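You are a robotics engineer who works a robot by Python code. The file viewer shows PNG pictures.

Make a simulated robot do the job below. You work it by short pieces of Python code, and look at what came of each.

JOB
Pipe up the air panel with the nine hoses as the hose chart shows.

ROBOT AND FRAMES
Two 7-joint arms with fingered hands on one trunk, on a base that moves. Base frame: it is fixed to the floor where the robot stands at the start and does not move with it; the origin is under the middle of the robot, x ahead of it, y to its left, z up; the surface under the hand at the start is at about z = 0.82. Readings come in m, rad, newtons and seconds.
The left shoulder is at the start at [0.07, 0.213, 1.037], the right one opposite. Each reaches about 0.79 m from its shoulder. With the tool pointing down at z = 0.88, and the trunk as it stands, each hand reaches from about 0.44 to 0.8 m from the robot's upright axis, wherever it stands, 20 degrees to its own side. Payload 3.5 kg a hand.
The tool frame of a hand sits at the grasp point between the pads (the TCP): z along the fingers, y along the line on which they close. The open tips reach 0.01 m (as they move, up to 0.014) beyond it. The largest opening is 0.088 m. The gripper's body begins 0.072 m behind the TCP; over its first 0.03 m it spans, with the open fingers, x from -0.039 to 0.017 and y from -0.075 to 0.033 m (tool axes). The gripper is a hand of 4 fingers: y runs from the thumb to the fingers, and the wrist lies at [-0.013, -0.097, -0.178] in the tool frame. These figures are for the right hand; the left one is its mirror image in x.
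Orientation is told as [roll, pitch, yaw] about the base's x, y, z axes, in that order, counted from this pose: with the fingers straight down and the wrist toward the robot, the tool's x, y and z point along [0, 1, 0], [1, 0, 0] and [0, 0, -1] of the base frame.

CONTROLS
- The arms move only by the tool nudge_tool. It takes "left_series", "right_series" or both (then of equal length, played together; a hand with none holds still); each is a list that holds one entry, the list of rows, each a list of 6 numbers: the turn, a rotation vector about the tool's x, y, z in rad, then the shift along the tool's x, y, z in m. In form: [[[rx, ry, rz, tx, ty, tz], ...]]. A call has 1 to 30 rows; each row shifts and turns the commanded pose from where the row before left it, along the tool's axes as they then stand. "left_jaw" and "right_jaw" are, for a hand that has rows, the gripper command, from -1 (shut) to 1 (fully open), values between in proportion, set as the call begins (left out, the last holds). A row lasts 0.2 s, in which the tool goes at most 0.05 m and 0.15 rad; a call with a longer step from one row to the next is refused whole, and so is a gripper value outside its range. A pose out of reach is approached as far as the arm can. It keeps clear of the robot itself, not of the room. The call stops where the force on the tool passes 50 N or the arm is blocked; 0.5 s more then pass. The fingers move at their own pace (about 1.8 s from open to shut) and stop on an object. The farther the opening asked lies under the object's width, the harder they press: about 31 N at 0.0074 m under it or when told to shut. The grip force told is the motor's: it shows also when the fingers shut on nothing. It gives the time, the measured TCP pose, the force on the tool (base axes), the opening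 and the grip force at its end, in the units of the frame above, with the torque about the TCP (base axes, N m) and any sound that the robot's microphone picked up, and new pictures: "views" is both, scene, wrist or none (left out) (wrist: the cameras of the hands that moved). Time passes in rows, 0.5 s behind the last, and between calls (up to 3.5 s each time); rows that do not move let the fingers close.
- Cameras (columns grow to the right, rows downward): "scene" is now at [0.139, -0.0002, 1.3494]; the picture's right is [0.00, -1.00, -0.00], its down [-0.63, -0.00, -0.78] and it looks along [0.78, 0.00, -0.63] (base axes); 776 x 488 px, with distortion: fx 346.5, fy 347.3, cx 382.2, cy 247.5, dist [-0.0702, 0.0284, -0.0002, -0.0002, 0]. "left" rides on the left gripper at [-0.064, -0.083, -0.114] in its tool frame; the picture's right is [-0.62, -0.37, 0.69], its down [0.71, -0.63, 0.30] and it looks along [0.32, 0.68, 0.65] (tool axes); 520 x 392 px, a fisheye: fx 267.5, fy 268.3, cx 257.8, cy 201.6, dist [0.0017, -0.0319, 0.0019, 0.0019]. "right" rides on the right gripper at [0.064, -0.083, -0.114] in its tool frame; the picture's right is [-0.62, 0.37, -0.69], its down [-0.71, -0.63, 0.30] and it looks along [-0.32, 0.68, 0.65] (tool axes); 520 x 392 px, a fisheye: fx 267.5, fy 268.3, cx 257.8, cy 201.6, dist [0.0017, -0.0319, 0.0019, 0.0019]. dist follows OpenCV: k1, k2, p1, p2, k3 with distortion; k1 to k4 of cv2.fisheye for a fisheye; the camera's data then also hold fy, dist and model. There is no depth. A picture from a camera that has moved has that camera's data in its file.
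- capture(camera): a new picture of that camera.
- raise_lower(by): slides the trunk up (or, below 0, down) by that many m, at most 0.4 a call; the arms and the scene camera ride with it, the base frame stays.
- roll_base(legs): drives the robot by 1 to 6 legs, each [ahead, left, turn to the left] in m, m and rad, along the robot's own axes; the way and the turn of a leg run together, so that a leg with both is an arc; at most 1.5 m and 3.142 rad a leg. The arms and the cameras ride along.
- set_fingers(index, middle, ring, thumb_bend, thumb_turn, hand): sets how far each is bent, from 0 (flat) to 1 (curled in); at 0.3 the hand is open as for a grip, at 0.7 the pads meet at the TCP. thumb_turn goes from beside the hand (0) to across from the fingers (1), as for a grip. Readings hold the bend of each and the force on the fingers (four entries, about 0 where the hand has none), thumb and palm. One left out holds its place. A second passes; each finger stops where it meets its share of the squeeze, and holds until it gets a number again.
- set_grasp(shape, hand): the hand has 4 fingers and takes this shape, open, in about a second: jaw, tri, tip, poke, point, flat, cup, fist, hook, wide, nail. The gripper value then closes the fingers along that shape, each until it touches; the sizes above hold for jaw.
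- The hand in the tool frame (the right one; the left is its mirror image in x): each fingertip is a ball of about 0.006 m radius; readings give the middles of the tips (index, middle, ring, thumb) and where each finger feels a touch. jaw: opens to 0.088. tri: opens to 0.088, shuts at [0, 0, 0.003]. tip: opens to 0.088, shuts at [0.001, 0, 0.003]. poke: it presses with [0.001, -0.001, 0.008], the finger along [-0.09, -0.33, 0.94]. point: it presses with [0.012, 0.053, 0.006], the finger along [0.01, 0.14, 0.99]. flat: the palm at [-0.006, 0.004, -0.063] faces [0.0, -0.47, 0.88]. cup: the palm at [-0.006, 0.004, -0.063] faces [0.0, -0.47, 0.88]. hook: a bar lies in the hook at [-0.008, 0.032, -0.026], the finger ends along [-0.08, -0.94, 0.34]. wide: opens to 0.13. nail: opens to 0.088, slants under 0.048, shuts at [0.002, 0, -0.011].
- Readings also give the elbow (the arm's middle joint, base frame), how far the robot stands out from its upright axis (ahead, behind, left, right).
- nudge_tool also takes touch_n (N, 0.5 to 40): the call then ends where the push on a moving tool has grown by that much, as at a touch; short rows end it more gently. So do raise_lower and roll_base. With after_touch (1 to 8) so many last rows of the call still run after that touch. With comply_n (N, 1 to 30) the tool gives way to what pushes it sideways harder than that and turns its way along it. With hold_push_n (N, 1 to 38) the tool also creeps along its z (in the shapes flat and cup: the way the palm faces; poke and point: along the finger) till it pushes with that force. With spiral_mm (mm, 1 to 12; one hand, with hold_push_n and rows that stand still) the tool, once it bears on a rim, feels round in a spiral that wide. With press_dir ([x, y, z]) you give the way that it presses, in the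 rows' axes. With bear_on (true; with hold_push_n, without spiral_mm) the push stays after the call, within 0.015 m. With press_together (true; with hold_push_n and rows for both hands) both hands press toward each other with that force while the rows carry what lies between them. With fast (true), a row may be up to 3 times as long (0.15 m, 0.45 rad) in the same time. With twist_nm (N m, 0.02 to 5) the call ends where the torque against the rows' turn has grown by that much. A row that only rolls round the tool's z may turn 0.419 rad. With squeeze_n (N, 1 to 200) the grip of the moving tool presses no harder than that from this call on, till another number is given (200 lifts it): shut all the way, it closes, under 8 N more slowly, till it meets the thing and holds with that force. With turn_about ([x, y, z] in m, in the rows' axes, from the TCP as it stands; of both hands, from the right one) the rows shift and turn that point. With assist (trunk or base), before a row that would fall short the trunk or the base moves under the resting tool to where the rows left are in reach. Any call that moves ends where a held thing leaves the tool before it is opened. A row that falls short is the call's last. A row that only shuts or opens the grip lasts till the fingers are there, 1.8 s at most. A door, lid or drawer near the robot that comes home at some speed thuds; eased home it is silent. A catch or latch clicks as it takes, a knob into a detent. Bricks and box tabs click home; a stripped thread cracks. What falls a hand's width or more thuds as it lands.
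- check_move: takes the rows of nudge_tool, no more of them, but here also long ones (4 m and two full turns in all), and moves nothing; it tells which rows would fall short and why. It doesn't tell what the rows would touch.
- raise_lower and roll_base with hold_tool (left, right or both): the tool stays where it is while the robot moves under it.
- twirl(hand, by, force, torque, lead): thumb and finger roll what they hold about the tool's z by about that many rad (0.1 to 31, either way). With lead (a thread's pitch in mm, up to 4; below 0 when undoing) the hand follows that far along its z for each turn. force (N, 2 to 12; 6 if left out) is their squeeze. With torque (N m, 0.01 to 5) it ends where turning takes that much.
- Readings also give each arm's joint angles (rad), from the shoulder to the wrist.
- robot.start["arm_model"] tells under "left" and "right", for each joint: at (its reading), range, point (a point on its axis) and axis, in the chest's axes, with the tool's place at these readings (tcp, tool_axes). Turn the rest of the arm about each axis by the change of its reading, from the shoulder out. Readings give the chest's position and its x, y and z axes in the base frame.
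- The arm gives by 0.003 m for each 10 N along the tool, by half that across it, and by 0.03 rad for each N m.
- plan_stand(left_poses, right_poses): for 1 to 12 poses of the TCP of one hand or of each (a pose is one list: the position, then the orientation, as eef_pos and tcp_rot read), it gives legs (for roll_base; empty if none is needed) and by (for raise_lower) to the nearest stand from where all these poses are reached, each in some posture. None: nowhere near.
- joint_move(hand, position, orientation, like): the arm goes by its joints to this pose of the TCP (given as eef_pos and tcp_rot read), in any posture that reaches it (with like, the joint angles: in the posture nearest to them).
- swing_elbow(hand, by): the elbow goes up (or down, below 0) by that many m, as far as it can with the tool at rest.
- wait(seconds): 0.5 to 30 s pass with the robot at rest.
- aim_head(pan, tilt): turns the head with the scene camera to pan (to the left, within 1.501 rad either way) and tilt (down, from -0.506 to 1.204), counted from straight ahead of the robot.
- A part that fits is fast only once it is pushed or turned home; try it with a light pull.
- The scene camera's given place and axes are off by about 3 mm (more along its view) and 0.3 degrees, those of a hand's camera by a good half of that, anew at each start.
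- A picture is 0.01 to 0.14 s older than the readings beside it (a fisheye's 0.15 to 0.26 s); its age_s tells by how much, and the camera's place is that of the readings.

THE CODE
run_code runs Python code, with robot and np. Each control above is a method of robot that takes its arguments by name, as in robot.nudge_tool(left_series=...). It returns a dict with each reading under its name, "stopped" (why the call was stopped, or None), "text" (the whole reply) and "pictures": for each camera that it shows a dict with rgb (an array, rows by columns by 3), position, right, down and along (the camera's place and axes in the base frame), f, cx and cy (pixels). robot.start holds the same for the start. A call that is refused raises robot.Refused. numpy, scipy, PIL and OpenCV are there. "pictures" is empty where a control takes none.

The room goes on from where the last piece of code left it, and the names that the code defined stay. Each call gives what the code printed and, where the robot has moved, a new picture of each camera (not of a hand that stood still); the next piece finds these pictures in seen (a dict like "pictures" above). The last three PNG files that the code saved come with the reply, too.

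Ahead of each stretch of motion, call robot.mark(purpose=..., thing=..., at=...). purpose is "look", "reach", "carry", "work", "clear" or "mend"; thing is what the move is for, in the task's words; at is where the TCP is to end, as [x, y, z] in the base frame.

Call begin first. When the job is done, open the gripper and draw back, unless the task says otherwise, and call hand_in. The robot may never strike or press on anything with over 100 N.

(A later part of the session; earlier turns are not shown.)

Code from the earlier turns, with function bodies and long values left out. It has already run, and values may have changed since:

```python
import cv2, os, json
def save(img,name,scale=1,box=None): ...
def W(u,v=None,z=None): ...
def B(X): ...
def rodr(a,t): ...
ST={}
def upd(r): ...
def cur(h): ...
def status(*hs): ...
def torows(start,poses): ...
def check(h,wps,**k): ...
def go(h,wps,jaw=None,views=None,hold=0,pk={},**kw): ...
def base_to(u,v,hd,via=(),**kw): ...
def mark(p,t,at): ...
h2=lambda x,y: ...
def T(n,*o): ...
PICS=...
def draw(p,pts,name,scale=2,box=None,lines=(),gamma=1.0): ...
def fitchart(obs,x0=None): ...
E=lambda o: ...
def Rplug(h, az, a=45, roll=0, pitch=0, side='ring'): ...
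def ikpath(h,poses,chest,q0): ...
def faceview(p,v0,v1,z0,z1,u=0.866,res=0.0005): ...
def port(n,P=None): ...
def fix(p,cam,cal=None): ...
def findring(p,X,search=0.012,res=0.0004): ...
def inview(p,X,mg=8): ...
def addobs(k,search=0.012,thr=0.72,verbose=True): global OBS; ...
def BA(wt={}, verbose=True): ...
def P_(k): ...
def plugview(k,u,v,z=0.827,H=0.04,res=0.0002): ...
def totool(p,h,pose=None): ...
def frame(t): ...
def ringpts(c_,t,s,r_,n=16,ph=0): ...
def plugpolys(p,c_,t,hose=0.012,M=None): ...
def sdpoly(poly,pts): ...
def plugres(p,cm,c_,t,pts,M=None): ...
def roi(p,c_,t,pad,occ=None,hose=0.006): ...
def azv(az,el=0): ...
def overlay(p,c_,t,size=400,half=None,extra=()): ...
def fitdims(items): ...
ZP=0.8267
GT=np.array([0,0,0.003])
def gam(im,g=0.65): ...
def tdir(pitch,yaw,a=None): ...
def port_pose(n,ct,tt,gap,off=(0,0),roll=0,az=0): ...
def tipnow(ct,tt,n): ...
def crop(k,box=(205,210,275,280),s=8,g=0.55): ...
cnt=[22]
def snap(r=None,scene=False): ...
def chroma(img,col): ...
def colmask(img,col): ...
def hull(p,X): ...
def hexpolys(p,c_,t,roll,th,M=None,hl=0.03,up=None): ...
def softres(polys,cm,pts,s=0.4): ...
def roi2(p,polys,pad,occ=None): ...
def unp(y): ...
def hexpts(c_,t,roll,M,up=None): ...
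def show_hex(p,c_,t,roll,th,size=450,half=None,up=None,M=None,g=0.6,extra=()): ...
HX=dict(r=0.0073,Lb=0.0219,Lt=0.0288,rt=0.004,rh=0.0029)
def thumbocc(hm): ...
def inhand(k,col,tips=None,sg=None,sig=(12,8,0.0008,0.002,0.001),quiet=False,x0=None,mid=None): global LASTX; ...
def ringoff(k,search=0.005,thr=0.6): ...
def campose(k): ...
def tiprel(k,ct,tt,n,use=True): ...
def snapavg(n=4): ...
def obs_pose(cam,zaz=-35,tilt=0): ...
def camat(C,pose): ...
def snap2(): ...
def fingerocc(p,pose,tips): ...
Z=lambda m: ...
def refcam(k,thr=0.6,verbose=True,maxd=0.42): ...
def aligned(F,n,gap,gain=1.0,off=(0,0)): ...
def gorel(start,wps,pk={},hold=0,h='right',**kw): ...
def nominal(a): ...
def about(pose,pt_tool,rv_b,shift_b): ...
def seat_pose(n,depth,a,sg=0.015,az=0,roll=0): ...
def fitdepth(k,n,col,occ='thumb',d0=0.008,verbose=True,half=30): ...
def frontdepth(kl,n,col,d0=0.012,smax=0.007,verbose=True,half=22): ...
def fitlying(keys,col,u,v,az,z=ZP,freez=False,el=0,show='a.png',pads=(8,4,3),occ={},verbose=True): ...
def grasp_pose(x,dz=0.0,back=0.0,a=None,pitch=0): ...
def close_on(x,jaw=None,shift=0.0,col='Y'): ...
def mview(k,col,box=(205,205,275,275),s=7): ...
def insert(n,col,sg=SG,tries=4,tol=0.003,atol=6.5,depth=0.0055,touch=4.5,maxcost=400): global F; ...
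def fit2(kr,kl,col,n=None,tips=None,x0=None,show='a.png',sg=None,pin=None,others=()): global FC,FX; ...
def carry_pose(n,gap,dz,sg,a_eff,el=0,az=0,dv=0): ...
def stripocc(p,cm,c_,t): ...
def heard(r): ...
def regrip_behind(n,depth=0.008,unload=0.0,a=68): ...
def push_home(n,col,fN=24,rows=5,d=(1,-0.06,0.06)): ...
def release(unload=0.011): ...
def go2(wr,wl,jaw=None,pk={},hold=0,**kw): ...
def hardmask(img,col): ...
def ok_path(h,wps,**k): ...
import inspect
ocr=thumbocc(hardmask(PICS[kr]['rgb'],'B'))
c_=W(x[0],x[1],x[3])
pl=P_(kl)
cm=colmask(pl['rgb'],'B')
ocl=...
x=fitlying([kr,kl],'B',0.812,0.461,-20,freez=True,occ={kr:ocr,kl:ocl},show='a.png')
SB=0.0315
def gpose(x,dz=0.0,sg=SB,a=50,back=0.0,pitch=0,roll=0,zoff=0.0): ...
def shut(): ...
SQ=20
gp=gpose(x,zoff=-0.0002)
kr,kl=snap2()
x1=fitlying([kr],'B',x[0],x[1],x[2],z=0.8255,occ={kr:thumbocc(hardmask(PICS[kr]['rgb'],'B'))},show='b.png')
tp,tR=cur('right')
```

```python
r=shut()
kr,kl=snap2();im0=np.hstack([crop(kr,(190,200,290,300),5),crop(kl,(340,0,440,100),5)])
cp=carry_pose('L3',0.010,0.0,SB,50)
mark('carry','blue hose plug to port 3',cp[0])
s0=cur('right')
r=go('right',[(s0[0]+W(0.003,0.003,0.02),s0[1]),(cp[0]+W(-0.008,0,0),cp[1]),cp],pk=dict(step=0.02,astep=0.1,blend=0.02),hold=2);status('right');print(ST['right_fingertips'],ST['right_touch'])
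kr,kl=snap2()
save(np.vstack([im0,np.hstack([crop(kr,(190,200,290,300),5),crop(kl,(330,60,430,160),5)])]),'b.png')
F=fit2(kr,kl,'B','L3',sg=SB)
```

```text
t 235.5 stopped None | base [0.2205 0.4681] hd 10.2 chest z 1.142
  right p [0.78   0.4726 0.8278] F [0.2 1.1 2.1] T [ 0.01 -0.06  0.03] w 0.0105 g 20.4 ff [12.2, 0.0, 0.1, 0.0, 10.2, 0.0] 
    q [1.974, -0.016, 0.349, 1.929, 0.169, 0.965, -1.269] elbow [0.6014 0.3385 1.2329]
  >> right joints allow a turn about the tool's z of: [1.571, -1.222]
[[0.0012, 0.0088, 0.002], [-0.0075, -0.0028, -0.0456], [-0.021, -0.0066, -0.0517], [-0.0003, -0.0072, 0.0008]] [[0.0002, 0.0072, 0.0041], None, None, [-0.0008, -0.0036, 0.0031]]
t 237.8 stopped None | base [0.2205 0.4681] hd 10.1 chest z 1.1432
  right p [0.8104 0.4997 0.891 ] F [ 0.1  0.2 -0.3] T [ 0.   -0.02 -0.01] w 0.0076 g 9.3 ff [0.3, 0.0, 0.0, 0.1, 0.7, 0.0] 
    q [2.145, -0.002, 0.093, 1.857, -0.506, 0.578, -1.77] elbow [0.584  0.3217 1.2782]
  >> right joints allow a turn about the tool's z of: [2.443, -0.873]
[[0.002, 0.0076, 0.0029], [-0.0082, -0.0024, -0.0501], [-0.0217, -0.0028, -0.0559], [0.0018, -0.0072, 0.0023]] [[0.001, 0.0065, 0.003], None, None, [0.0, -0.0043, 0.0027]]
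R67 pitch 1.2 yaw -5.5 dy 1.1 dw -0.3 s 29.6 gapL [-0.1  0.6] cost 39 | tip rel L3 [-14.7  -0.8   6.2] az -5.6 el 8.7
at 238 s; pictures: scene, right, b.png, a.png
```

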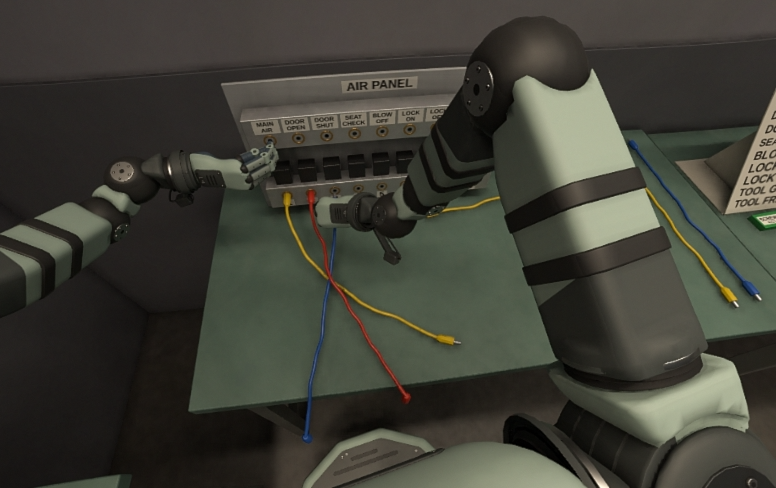

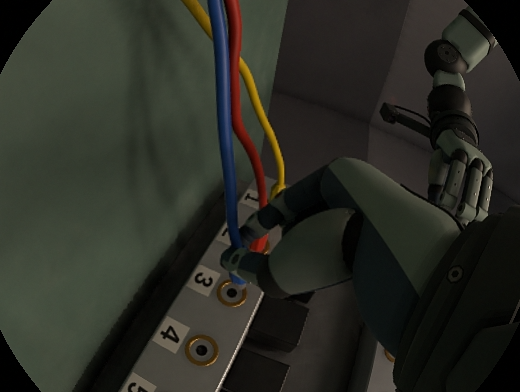

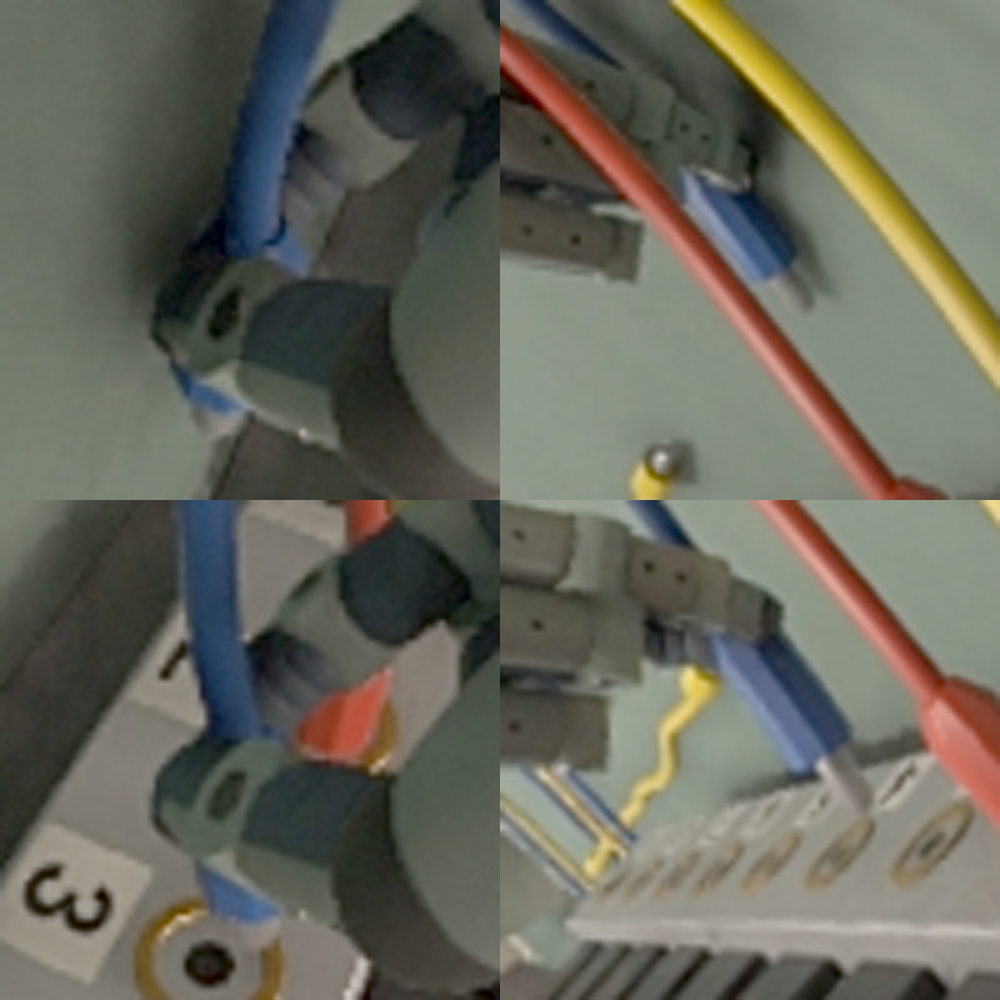

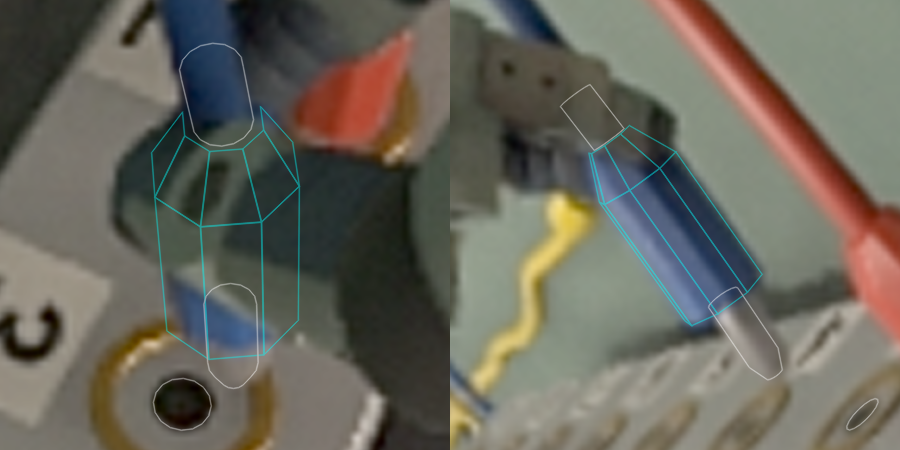

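```python
kr,kl=snap2();F=fit2(kr,kl,'B','L3',sg=0.030)
mark('carry','blue hose plug into port 3',aligned(F,'L3',0.004)[0])
r=gorel(F['tool'],[aligned(F,'L3',0.006,gain=0.7,off=(0,-0.0005))],pk=dict(step=0.008,astep=0.1),hold=2,right_jaw=-1,squeeze_n=22);status('right');print(ST['right_fingertips'],ST['right_touch'])
kr,kl=snap2();F=fit2(kr,kl,'B','L3',sg=0.030,show='b.png')
```

```text
R68 pitch 1.7 yaw -5.2 dy 0.9 dw -0.3 s 29.6 gapL [-0.1  0.6] cost 40 | tip rel L3 [-14.5  -0.8   5.8] az -5.3 el 8.2
t 239.1 stopped None | base [0.2205 0.4681] hd 10.1 chest z 1.1432
  right p [0.8183 0.4977 0.8894] F [-0.7  0.2  0.6] T [ 0.01  0.03 -0.02] w 0.0065 g 9.9 ff [0.4, 0.0, 0.0, 0.0, 0.6, 0.1] 
    q [2.142, 0.031, 0.061, 1.768, -0.557, 0.37, -1.749] elbow [0.5857 0.3113 1.2806]
  >> right joints allow a turn about the tool's z of: [2.793, -1.047]
[[0.0007, 0.0081, 0.0027], [-0.0082, -0.0024, -0.0501], [-0.0217, -0.0028, -0.0559], [-0.0004, -0.007, 0.0017]] [[0.0003, 0.005, 0.0027], None, None, [-0.0017, -0.0041, 0.0028]]
R69 pitch -1.6 yaw -7.2 dy 1.1 dw 0.5 s 29.6 gapL [ 0.1 -0.2] cost 22 | tip rel L3 [-6.4 -1.9  3. ] az -3.4 el 5.9
at 239 s; pictures: scene, right, a.png, b.png
```

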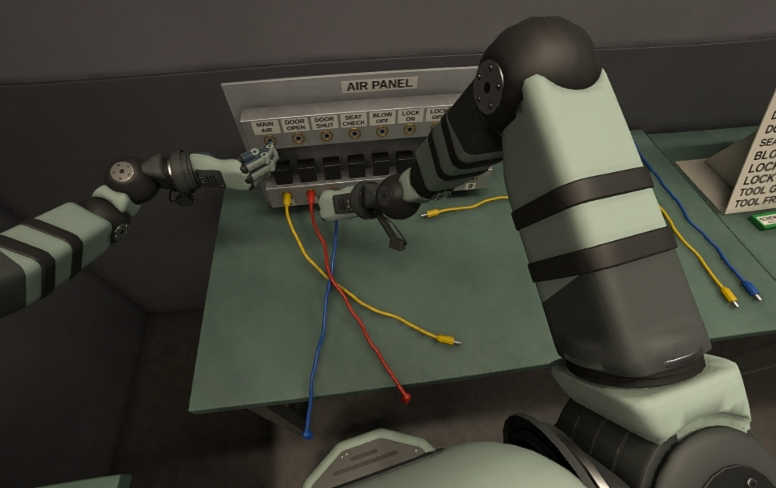

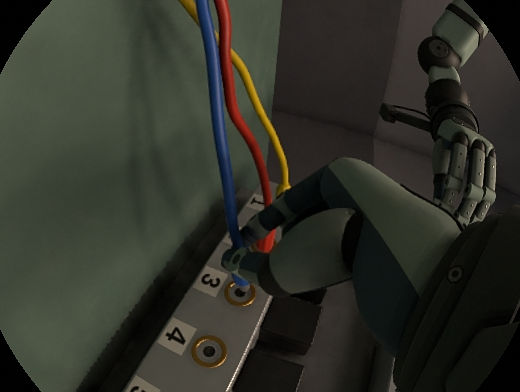

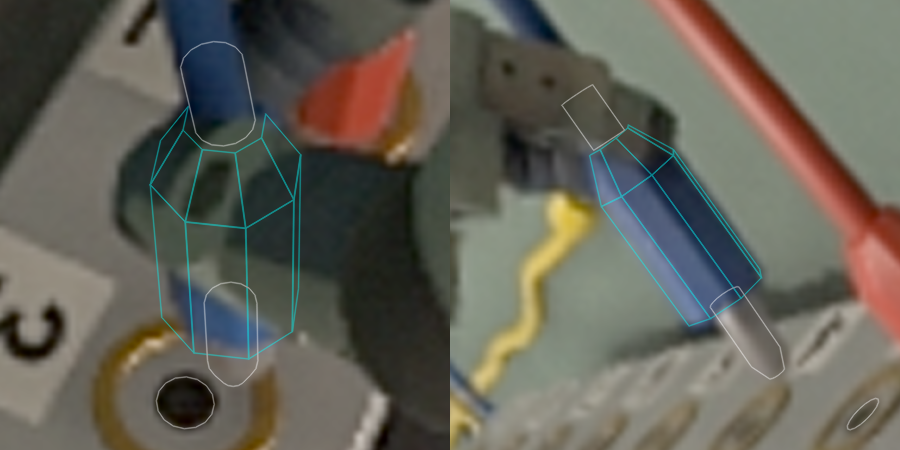

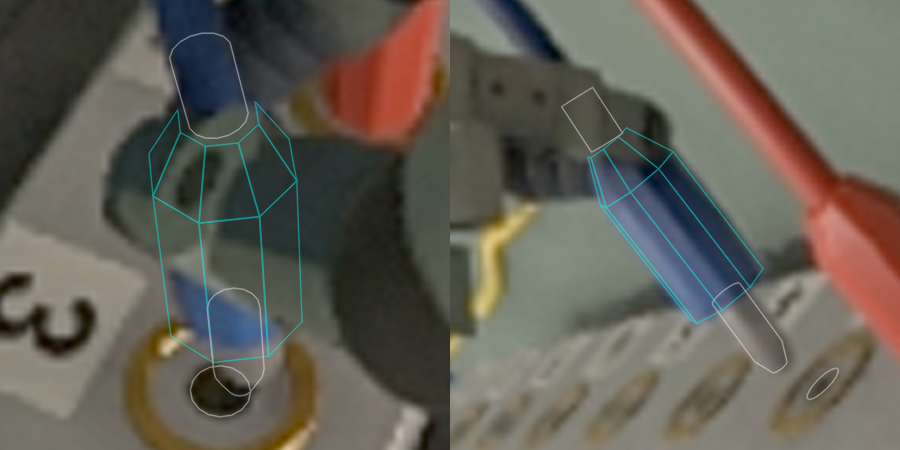

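```python
ok=insert('L3','B',sg=0.030,tol=0.004,atol=9,depth=0.007,touch=5);print(ok,ST['right_fingertips'],ST['right_touch'])
```

```text
R70 pitch -1.8 yaw -7.0 dy 1.2 dw 0.5 s 29.5 gapL [ 0.1 -0.1] cost 19 | tip rel L3 [-6.4 -1.6  3.2] az -3.2 el 6.0
t 241.0 stopped stopped in row 5 (right hand): the force on the tool changed by as much as was asked; the commanded pose now lies on the row's line, as far along as the tool got | base [0.2204 0.468 ] hd 10.1 chest z 1.1432
  right p [0.8277 0.4988 0.8869] F [-2.9  0.4  0.1] T [-0.03 -0.01  0.02] w 0.0051 g 17.4 ff [1.1, 0.0, 0.0, 0.0, 2.6, 0.0] 
    q [2.112, 0.03, 0.063, 1.709, -0.552, 0.339, -1.728] elbow [0.5913 0.3115 1.271 ]
  >> right joints allow a turn about the tool's z of: [3.142, -1.222]
  >> stopped in row 5 (right hand): the force on the tool changed by as much as was asked; the commanded pose now lies on the row's line, as far along as the tool got
R71 pitch -1.1 yaw -15.8 dy 0.5 dw 0.2 s 29.5 gapL [ 0. -0.] cost 22 | tip rel L3 [ 3.2 -6.2 -2. ] az -11.9 el 4.7
False [[0.0007, 0.0081, 0.0027], [-0.0069, -0.0013, -0.0497], [-0.022, -0.0026, -0.0551], [-0.0004, -0.007, 0.0017]] [[0.0001, 0.0058, 0.0028], None, None, [-0.0007, -0.0037, 0.0032]]
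at 241 s; pictures: scene, right, a.png, c.png
```

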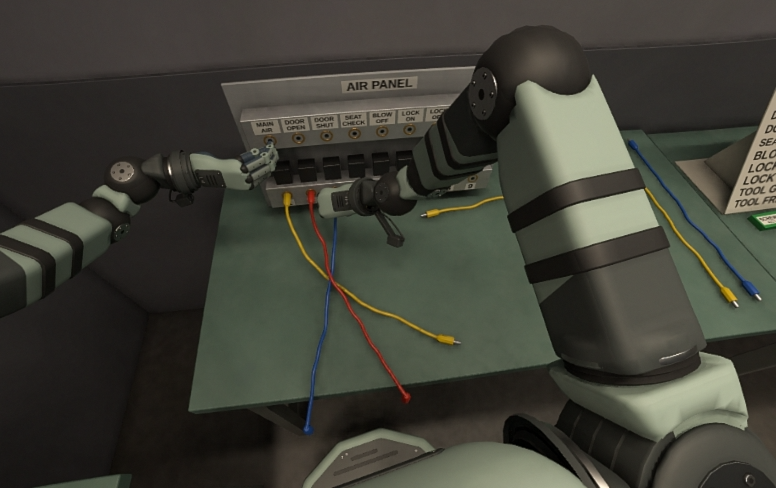

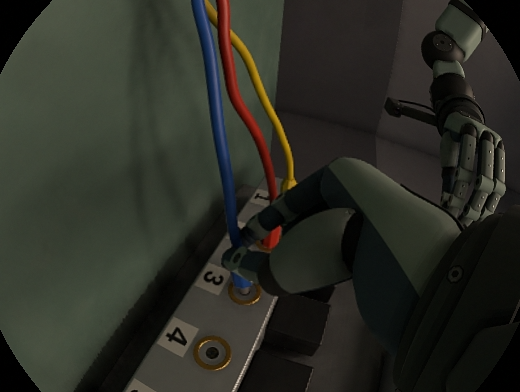

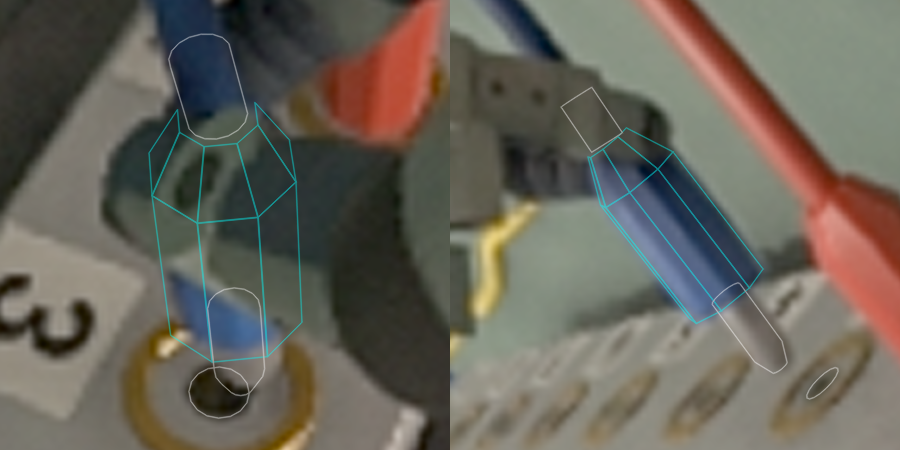

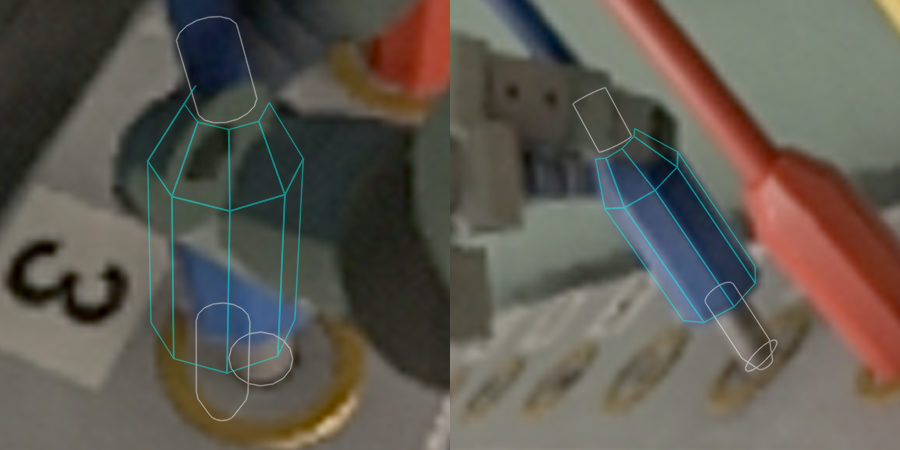

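```python
save(np.vstack([np.hstack([crop('R70',(215,255,275,315),9),crop('L70',(370,85,430,145),9)]),np.hstack([crop('R71',(215,255,275,315),9),crop('L71',(370,85,430,145),9)])]),'a.png')
dp,im=frontdepth('L71','L3','B',d0=0.003);save(im,'b.png')
print(HX)
```

```text
L71 L3 depth 3.6 dz -2.3 cost 17
{'r': 0.0075, 'Lb': 0.0219, 'Lt': 0.0288, 'rt': 0.004, 'rh': 0.0029}
at 241 s; pictures: a.png, b.png
```

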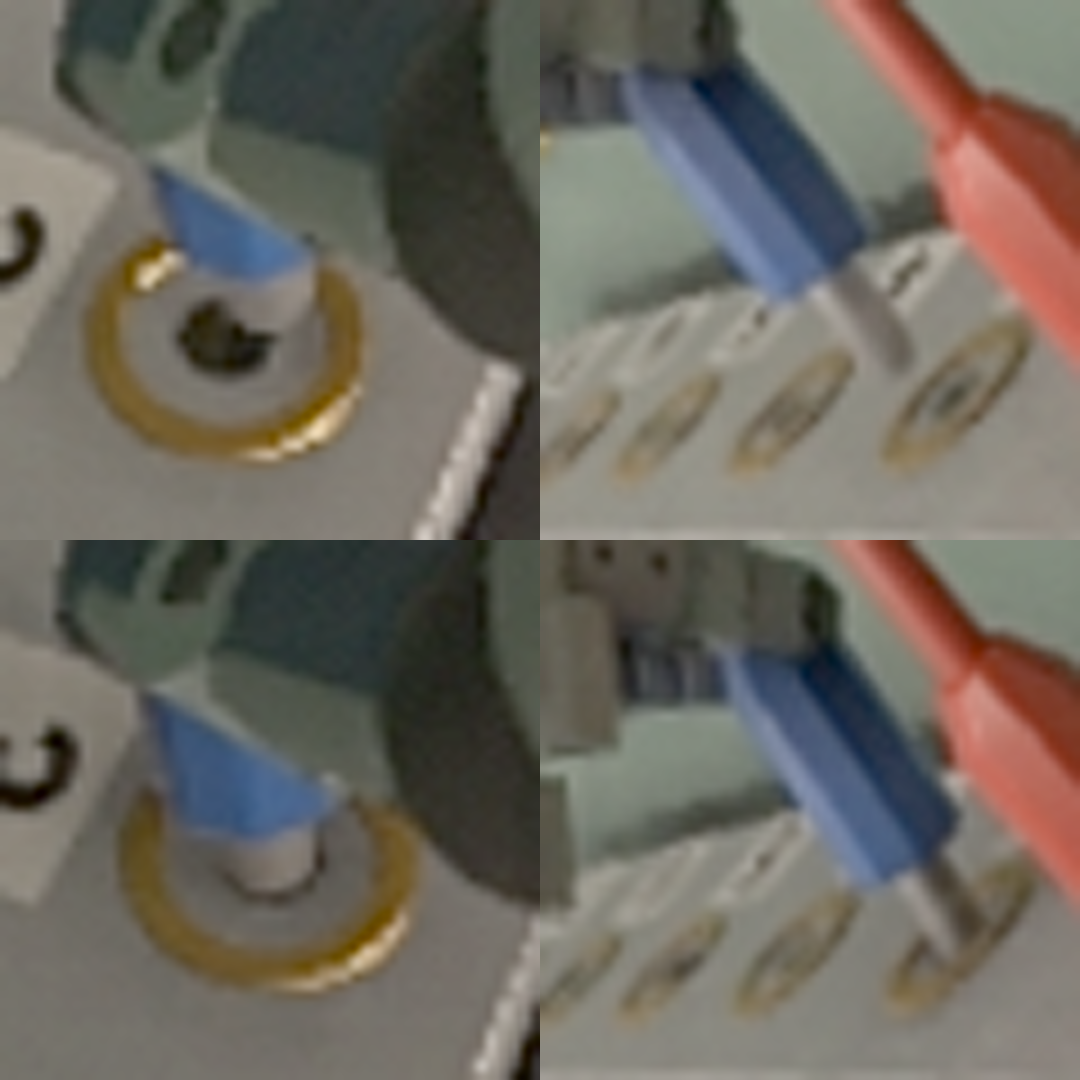

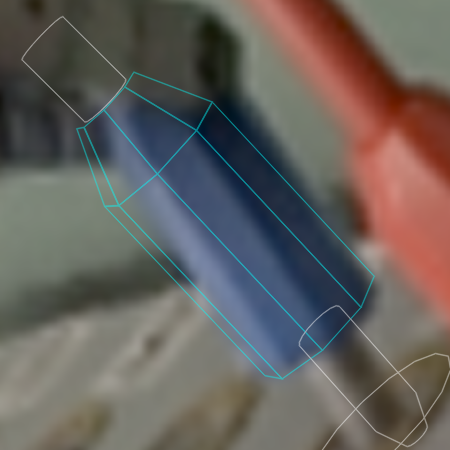

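```python
sp=seat_pose('L3',0.006,58,sg=0.030)
mark('work','push the blue hose plug home in port 3',sp[0]+W(0.008,0,0))
print(B(sp[0]),B(cur('right')[0]))
r=go('right',[sp],pk=dict(step=0.01,astep=0.1),hold=0);status('right')
kr,kl=snap2();im0=np.hstack([crop(kr,(200,240,280,320),6),crop(kl,(355,70,435,150),6)])
ok,dp=push_home('L3','B');print(ok,dp)
save(np.vstack([im0,np.hstack([crop('R%d'%cnt[0],(200,240,280,320),6),crop('L%d'%cnt[0],(355,70,435,150),6)])]),'a.png')
```

```text
[0.828 0.499 0.891] [0.8277 0.4988 0.8869]
t 242.5 stopped None | base [0.2205 0.4681] hd 10.2 chest z 1.1432
  right p [0.8275 0.4996 0.8902] F [-3.2  0.2 -0.7] T [ 0.01  0.   -0.01] w 0.0049 g 22.3 ff [1.8, 0.0, 0.0, 0.1, 1.8, 0.0] 
    q [2.073, -0.016, 0.072, 1.817, -0.571, 0.721, -1.899] elbow [0.5957 0.3289 1.2584]
  >> right joints allow a turn about the tool's z of: [4.887, -0.873]
t 243.8 stopped None | base [0.2202 0.468 ] hd 10.1 chest z 1.1418
  right p [0.8348 0.4992 0.8908] F [-20.3  -0.8   0.2] T [-0.05  0.1   0.01] w 0.0061 g 5.3 ff [5.4, 0.0, 0.0, 0.1, 8.0, 0.0] 
    q [2.061, -0.012, 0.068, 1.765, -0.559, 0.672, -1.869] elbow [0.5945 0.327  1.2577]
  >> right joints allow a turn about the tool's z of: [4.887, -0.873]
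[ 0.0073 -0.0003  0.0006] [[0.0007, 0.0081, 0.0027], [-0.0076, -0.0024, -0.0444], [-0.0209, -0.005, -0.0508], [0.0019, -0.0073, 0.0022]]
L73 L3 depth 7.7 dz 0.1 cost 13
False 0.007706367928184055
at 244 s; pictures: scene, right, b.png, a.png
```

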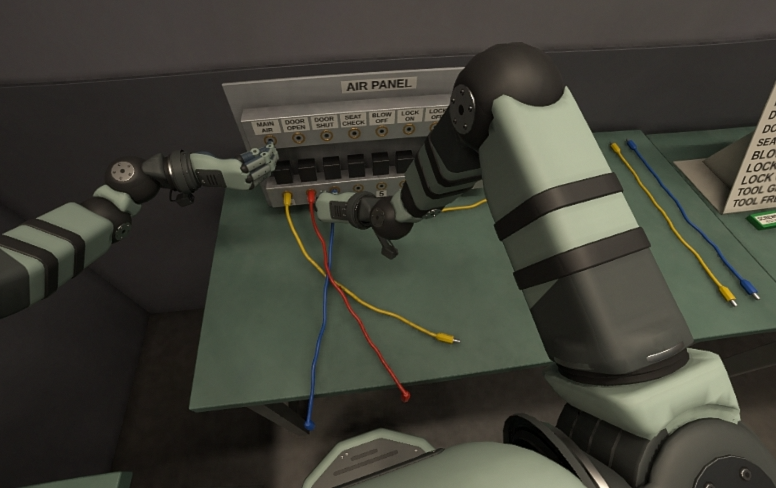

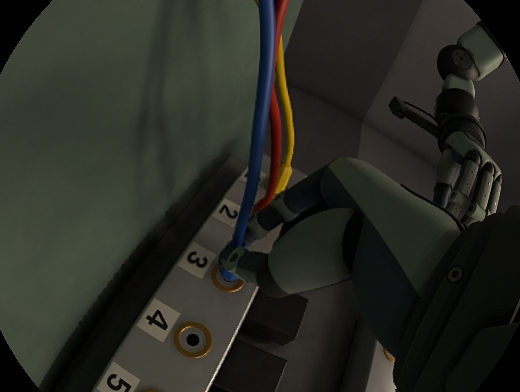

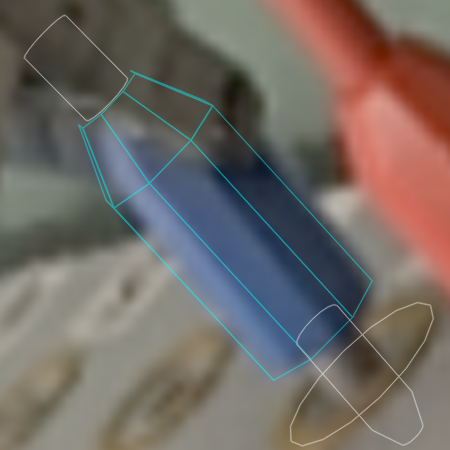

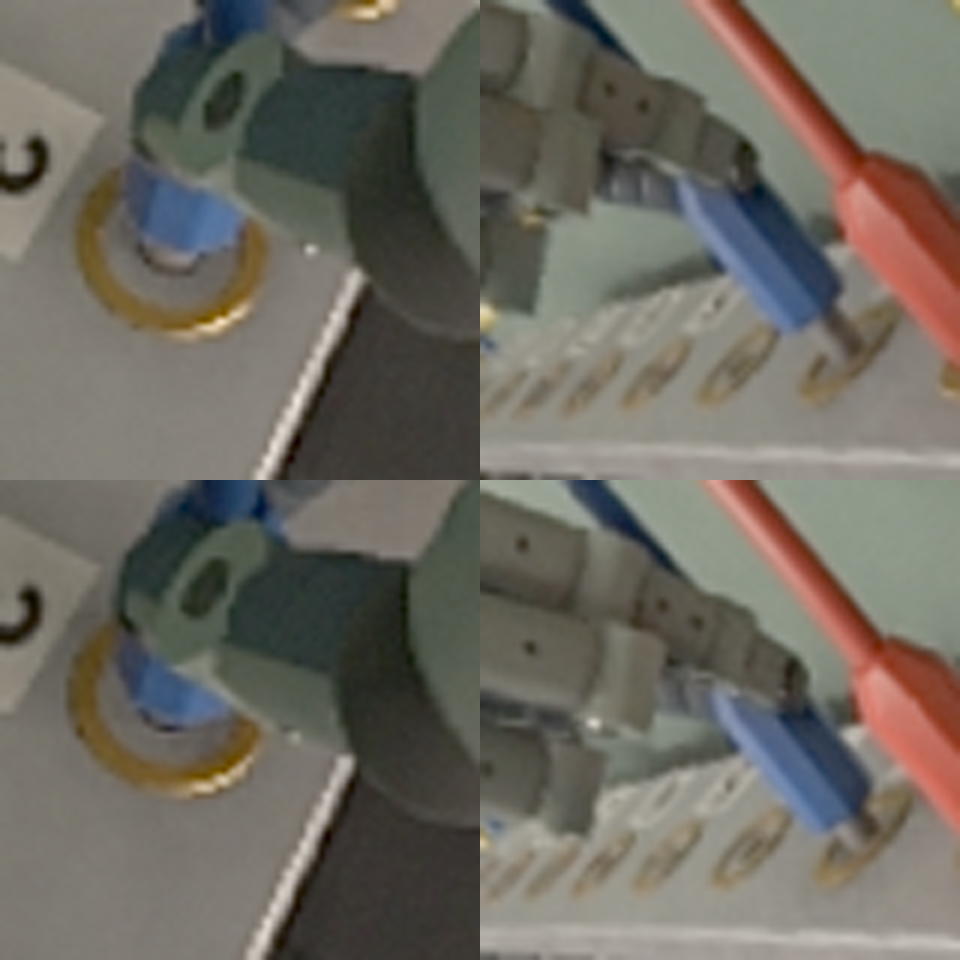

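```python
ok,dp=push_home('L3','B',fN=29,rows=5,d=(1,0,0.03));print(ok,dp)
save(np.hstack([crop('R%d'%cnt[0],(200,240,280,320),6),crop('L%d'%cnt[0],(355,70,435,150),6)]),'a.png')
```

```text
t 247.4 stopped None | base [0.2204 0.468 ] hd 10.1 chest z 1.1418
  right p [0.8538 0.5001 0.8936] F [-21.7  -2.6   3.4] T [-0.03  0.11  0.05] w 0.0045 g 21.7 ff [23.5, 0.0, 0.0, 0.0, 26.4, 0.0] 
    q [2.042, -0.007, 0.061, 1.682, -0.543, 0.614, -1.836] elbow [0.5956 0.3262 1.2502]
  >> right joints allow a turn about the tool's z of: [3.491, -0.873]
[0.019  0.0008 0.0028] [[0.001, 0.0068, 0.0027], [-0.0071, -0.002, -0.0487], [-0.0205, -0.0039, -0.0553], [0.0066, -0.0092, 0.0028]]
L74 L3 depth 7.7 dz 2.4 cost 84
False 0.007733242371484712
at 247 s; pictures: scene, right, b.png, a.png
```

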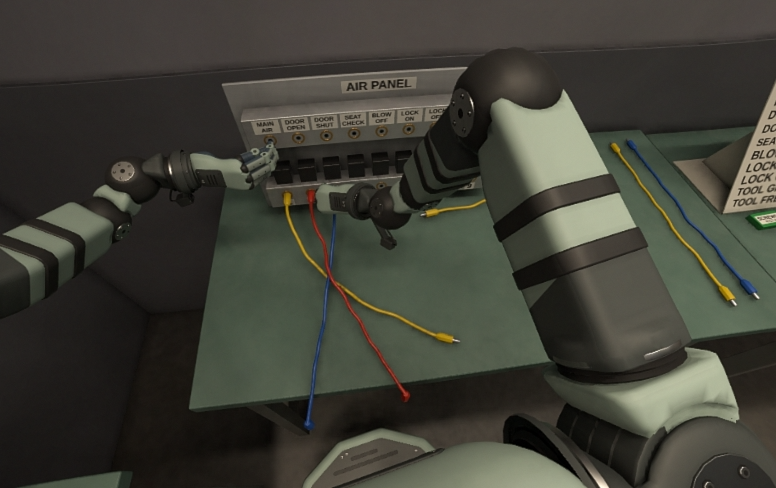

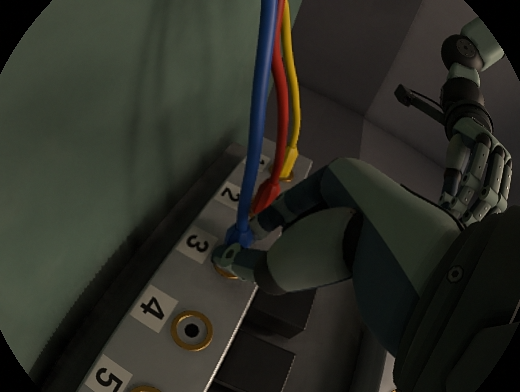

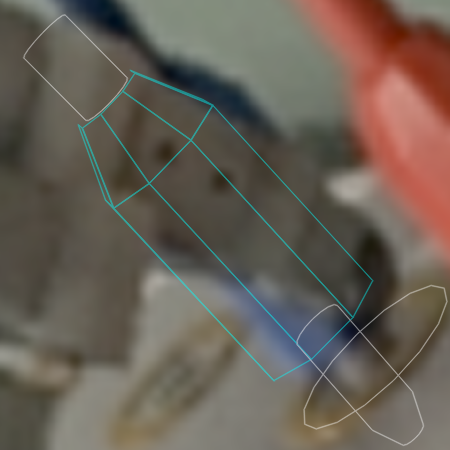

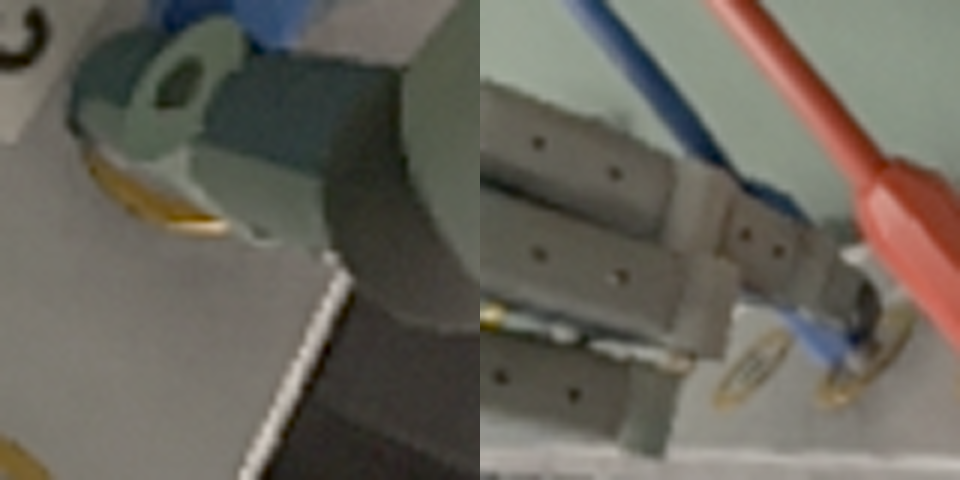

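```python
sp=seat_pose('L3',0.008,68,sg=0.0325)
mark('mend','blue hose at port 3: pinch anew behind the plug',sp[0])
s0=cur('right')
r=gorel(s0,[(s0[0]+W(-0.008,0,-0.001),s0[1])],pk=dict(n=2,ease=False),right_jaw=-0.5,hold=2,squeeze_n=200);status('right')
r=go('right',[sp],pk=dict(step=0.01,astep=0.12),hold=1)
print('err',B(cur('right')[0]-sp[0]))
kr,kl=snap2();im0=np.hstack([crop(kr,(195,220,285,310),6),crop(kl,(350,60,440,150),6)])
dp,im=frontdepth(kl,'L3','B',d0=0.008);save(im,'b.png');save(im0,'a.png')
```

```text
t 248.6 stopped None | base [0.2206 0.4681] hd 10.1 chest z 1.1429
  right p [0.8571 0.4983 0.8912] F [-0.8  0.6  0. ] T [-0.02 -0.   -0.01] w 0.0248 g 0.0 ff [0.0, 0.0, 0.0, 0.1, 0.1, 0.0] 
    q [2.04, -0.007, 0.059, 1.693, -0.553, 0.642, -1.848] elbow [0.5956 0.3262 1.2502]
  >> right joints allow a turn about the tool's z of: [3.665, -0.873]
err [-0.0004 -0.0005 -0.0002]
L75 L3 depth 9.3 dz 1.2 cost 14
at 250 s; pictures: scene, right, b.png, a.png
```

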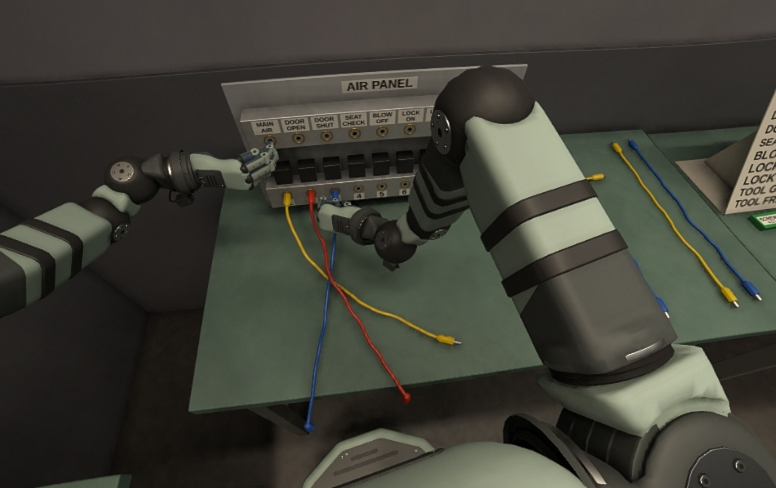

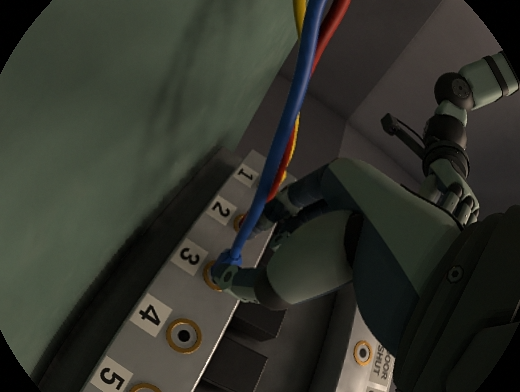

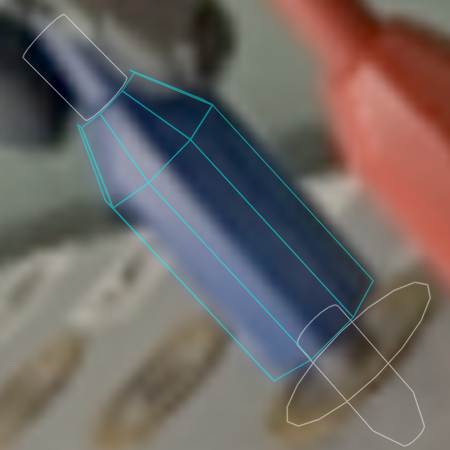

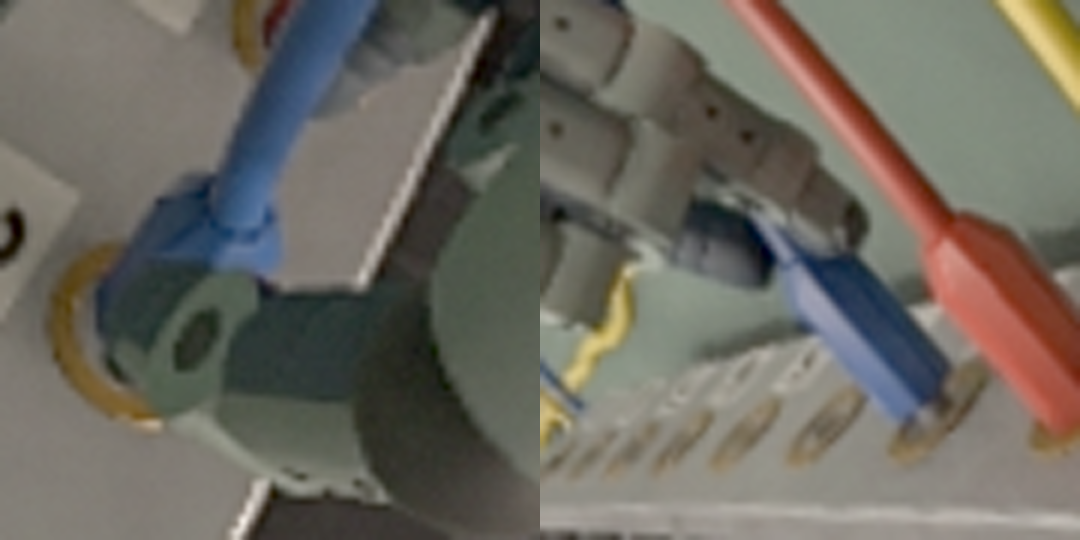

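```python
SQ=200
r=shut()
mark('work','push the blue hose plug home in port 3',sp[0]+W(0.007,0,0))
ok,dp=push_home('L3','B',fN=24,rows=4);print(ok,dp,ST['right_mean force'],ST['right_touch'])
save(np.hstack([crop('R%d'%cnt[0],(195,220,285,310),6),crop('L%d'%cnt[0],(350,60,440,150),6)]),'a.png')
```

```text
t 252.4 stopped None | base [0.2205 0.4681] hd 10.2 chest z 1.1429
  right p [0.8268 0.4983 0.8903] F [0.4 1.1 1.3] T [-0.   -0.04 -0.01] w 0.0026 g 5.0 ff [1.5, 0.1, 0.0, 0.0, 0.5, 0.1] 
    q [1.986, -0.061, -0.007, 1.812, -0.787, 0.923, -2.122] elbow [0.6011 0.3402 1.2362]
  >> right joints allow a turn about the tool's z of: [2.618, -0.698]
[[0.0018, 0.0047, 0.0042], [-0.0079, -0.0035, -0.0435], [-0.0206, -0.0047, -0.0497], [0.0014, -0.0095, 0.0033]] [[-0.0001, 0.0017, 0.0064], None, None, [-0.0006, -0.0062, 0.0057]]
t 253.8 stopped None | base [0.2202 0.468 ] hd 10.1 chest z 1.1435
  right p [0.831  0.4997 0.8897] F [-22.1  -1.    0.6] T [ 0.02  0.07 -0.08] w 0.003 g 9.3 ff [7.9, 0.0, 0.0, 0.1, 6.9, 0.0] 
    q [1.981, -0.054, 0.002, 1.775, -0.749, 0.88, -2.077] elbow [0.6022 0.337  1.2353]
  >> right joints allow a turn about the tool's z of: [4.887, -0.698]
[ 0.0042  0.0014 -0.0006] [[0.0018, 0.0047, 0.0042], [-0.0079, -0.0035, -0.0435], [-0.0213, -0.0043, -0.0485], [0.0012, -0.0101, 0.0022]]
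L76 L3 depth 9.2 dz 0.6 cost 9
False 0.009224328635661937 [-14.2, 3.21, 1.31] [[0.0009, 0.0023, 0.0049], None, None, [-0.0002, -0.0071, 0.0043]]
at 254 s; pictures: scene, right, b.png, a.png
```

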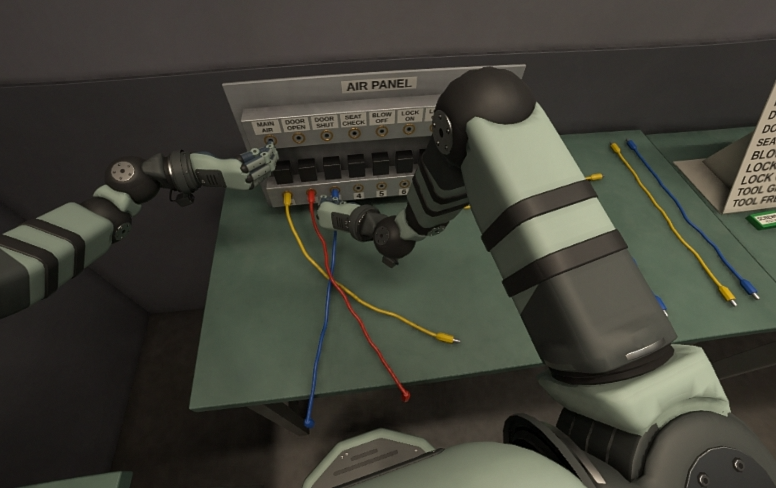

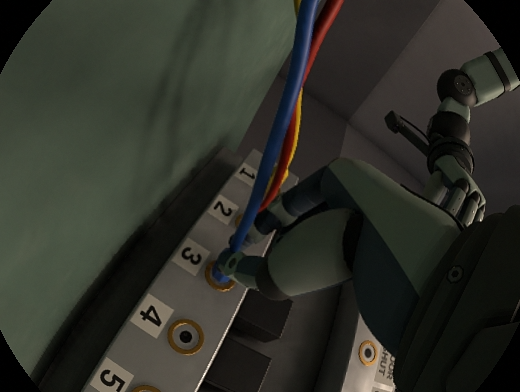

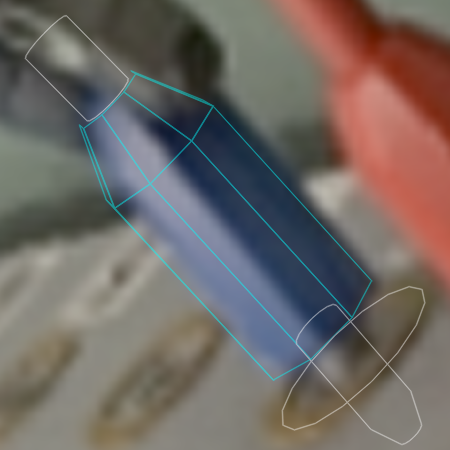

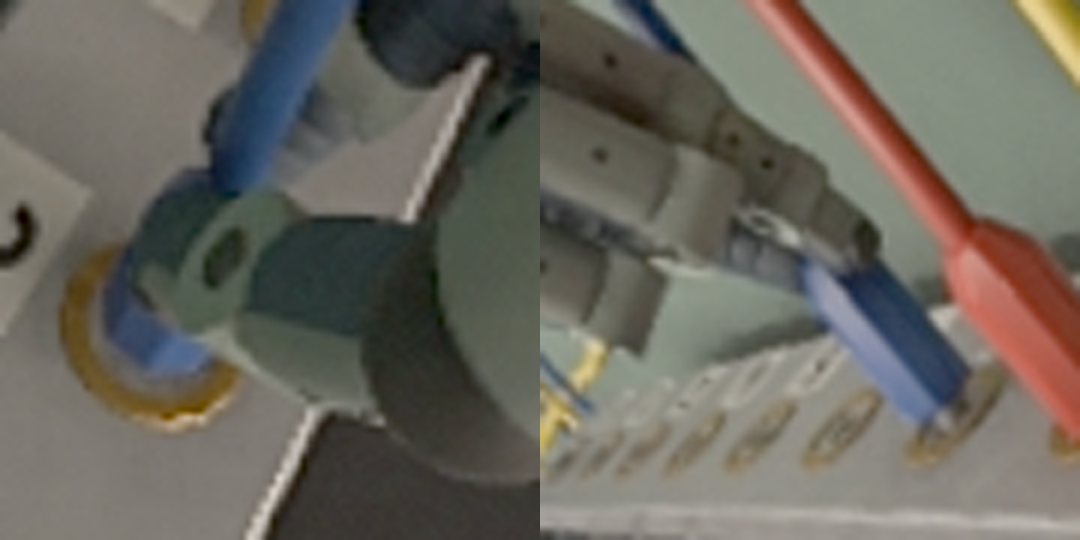

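```python
ok,dp=push_home('L3','B',fN=30,rows=3,d=(1,0,0));print(ok,dp,ST['right_mean force'],ST['right_touch'])
save(np.hstack([crop('R%d'%cnt[0],(195,220,285,310),6),crop('L%d'%cnt[0],(350,60,440,150),6)]),'a.png')
```

```text
t 254.8 stopped None | base [0.2203 0.468 ] hd 10.2 chest z 1.143
  right p [0.8355 0.4989 0.8896] F [-27.3  -1.    1.9] T [-0.01 -0.   -0.03] w 0.0045 g 5.0 ff [9.9, 0.0, 0.1, 0.1, 8.8, 0.0] 
    q [1.976, -0.051, 0.003, 1.752, -0.731, 0.862, -2.058] elbow [0.6018 0.3399 1.2354]
  >> right joints allow a turn about the tool's z of: [1.92, -0.698]
  >> heard: snap
[ 0.0045 -0.0008 -0.0001] [[0.001, 0.0047, 0.0022], [-0.0079, -0.0035, -0.0435], [-0.0213, -0.0043, -0.0485], [0.0012, -0.0101, 0.0022]]
L77 L3 depth 12.8 dz 0.7 cost 9
True 0.012815311343827244 [-22.36, 3.94, 2.8] [[0.0011, 0.0024, 0.005], None, None, [0.0001, -0.0062, 0.0039]]
at 255 s; pictures: scene, right, b.png, a.png
```

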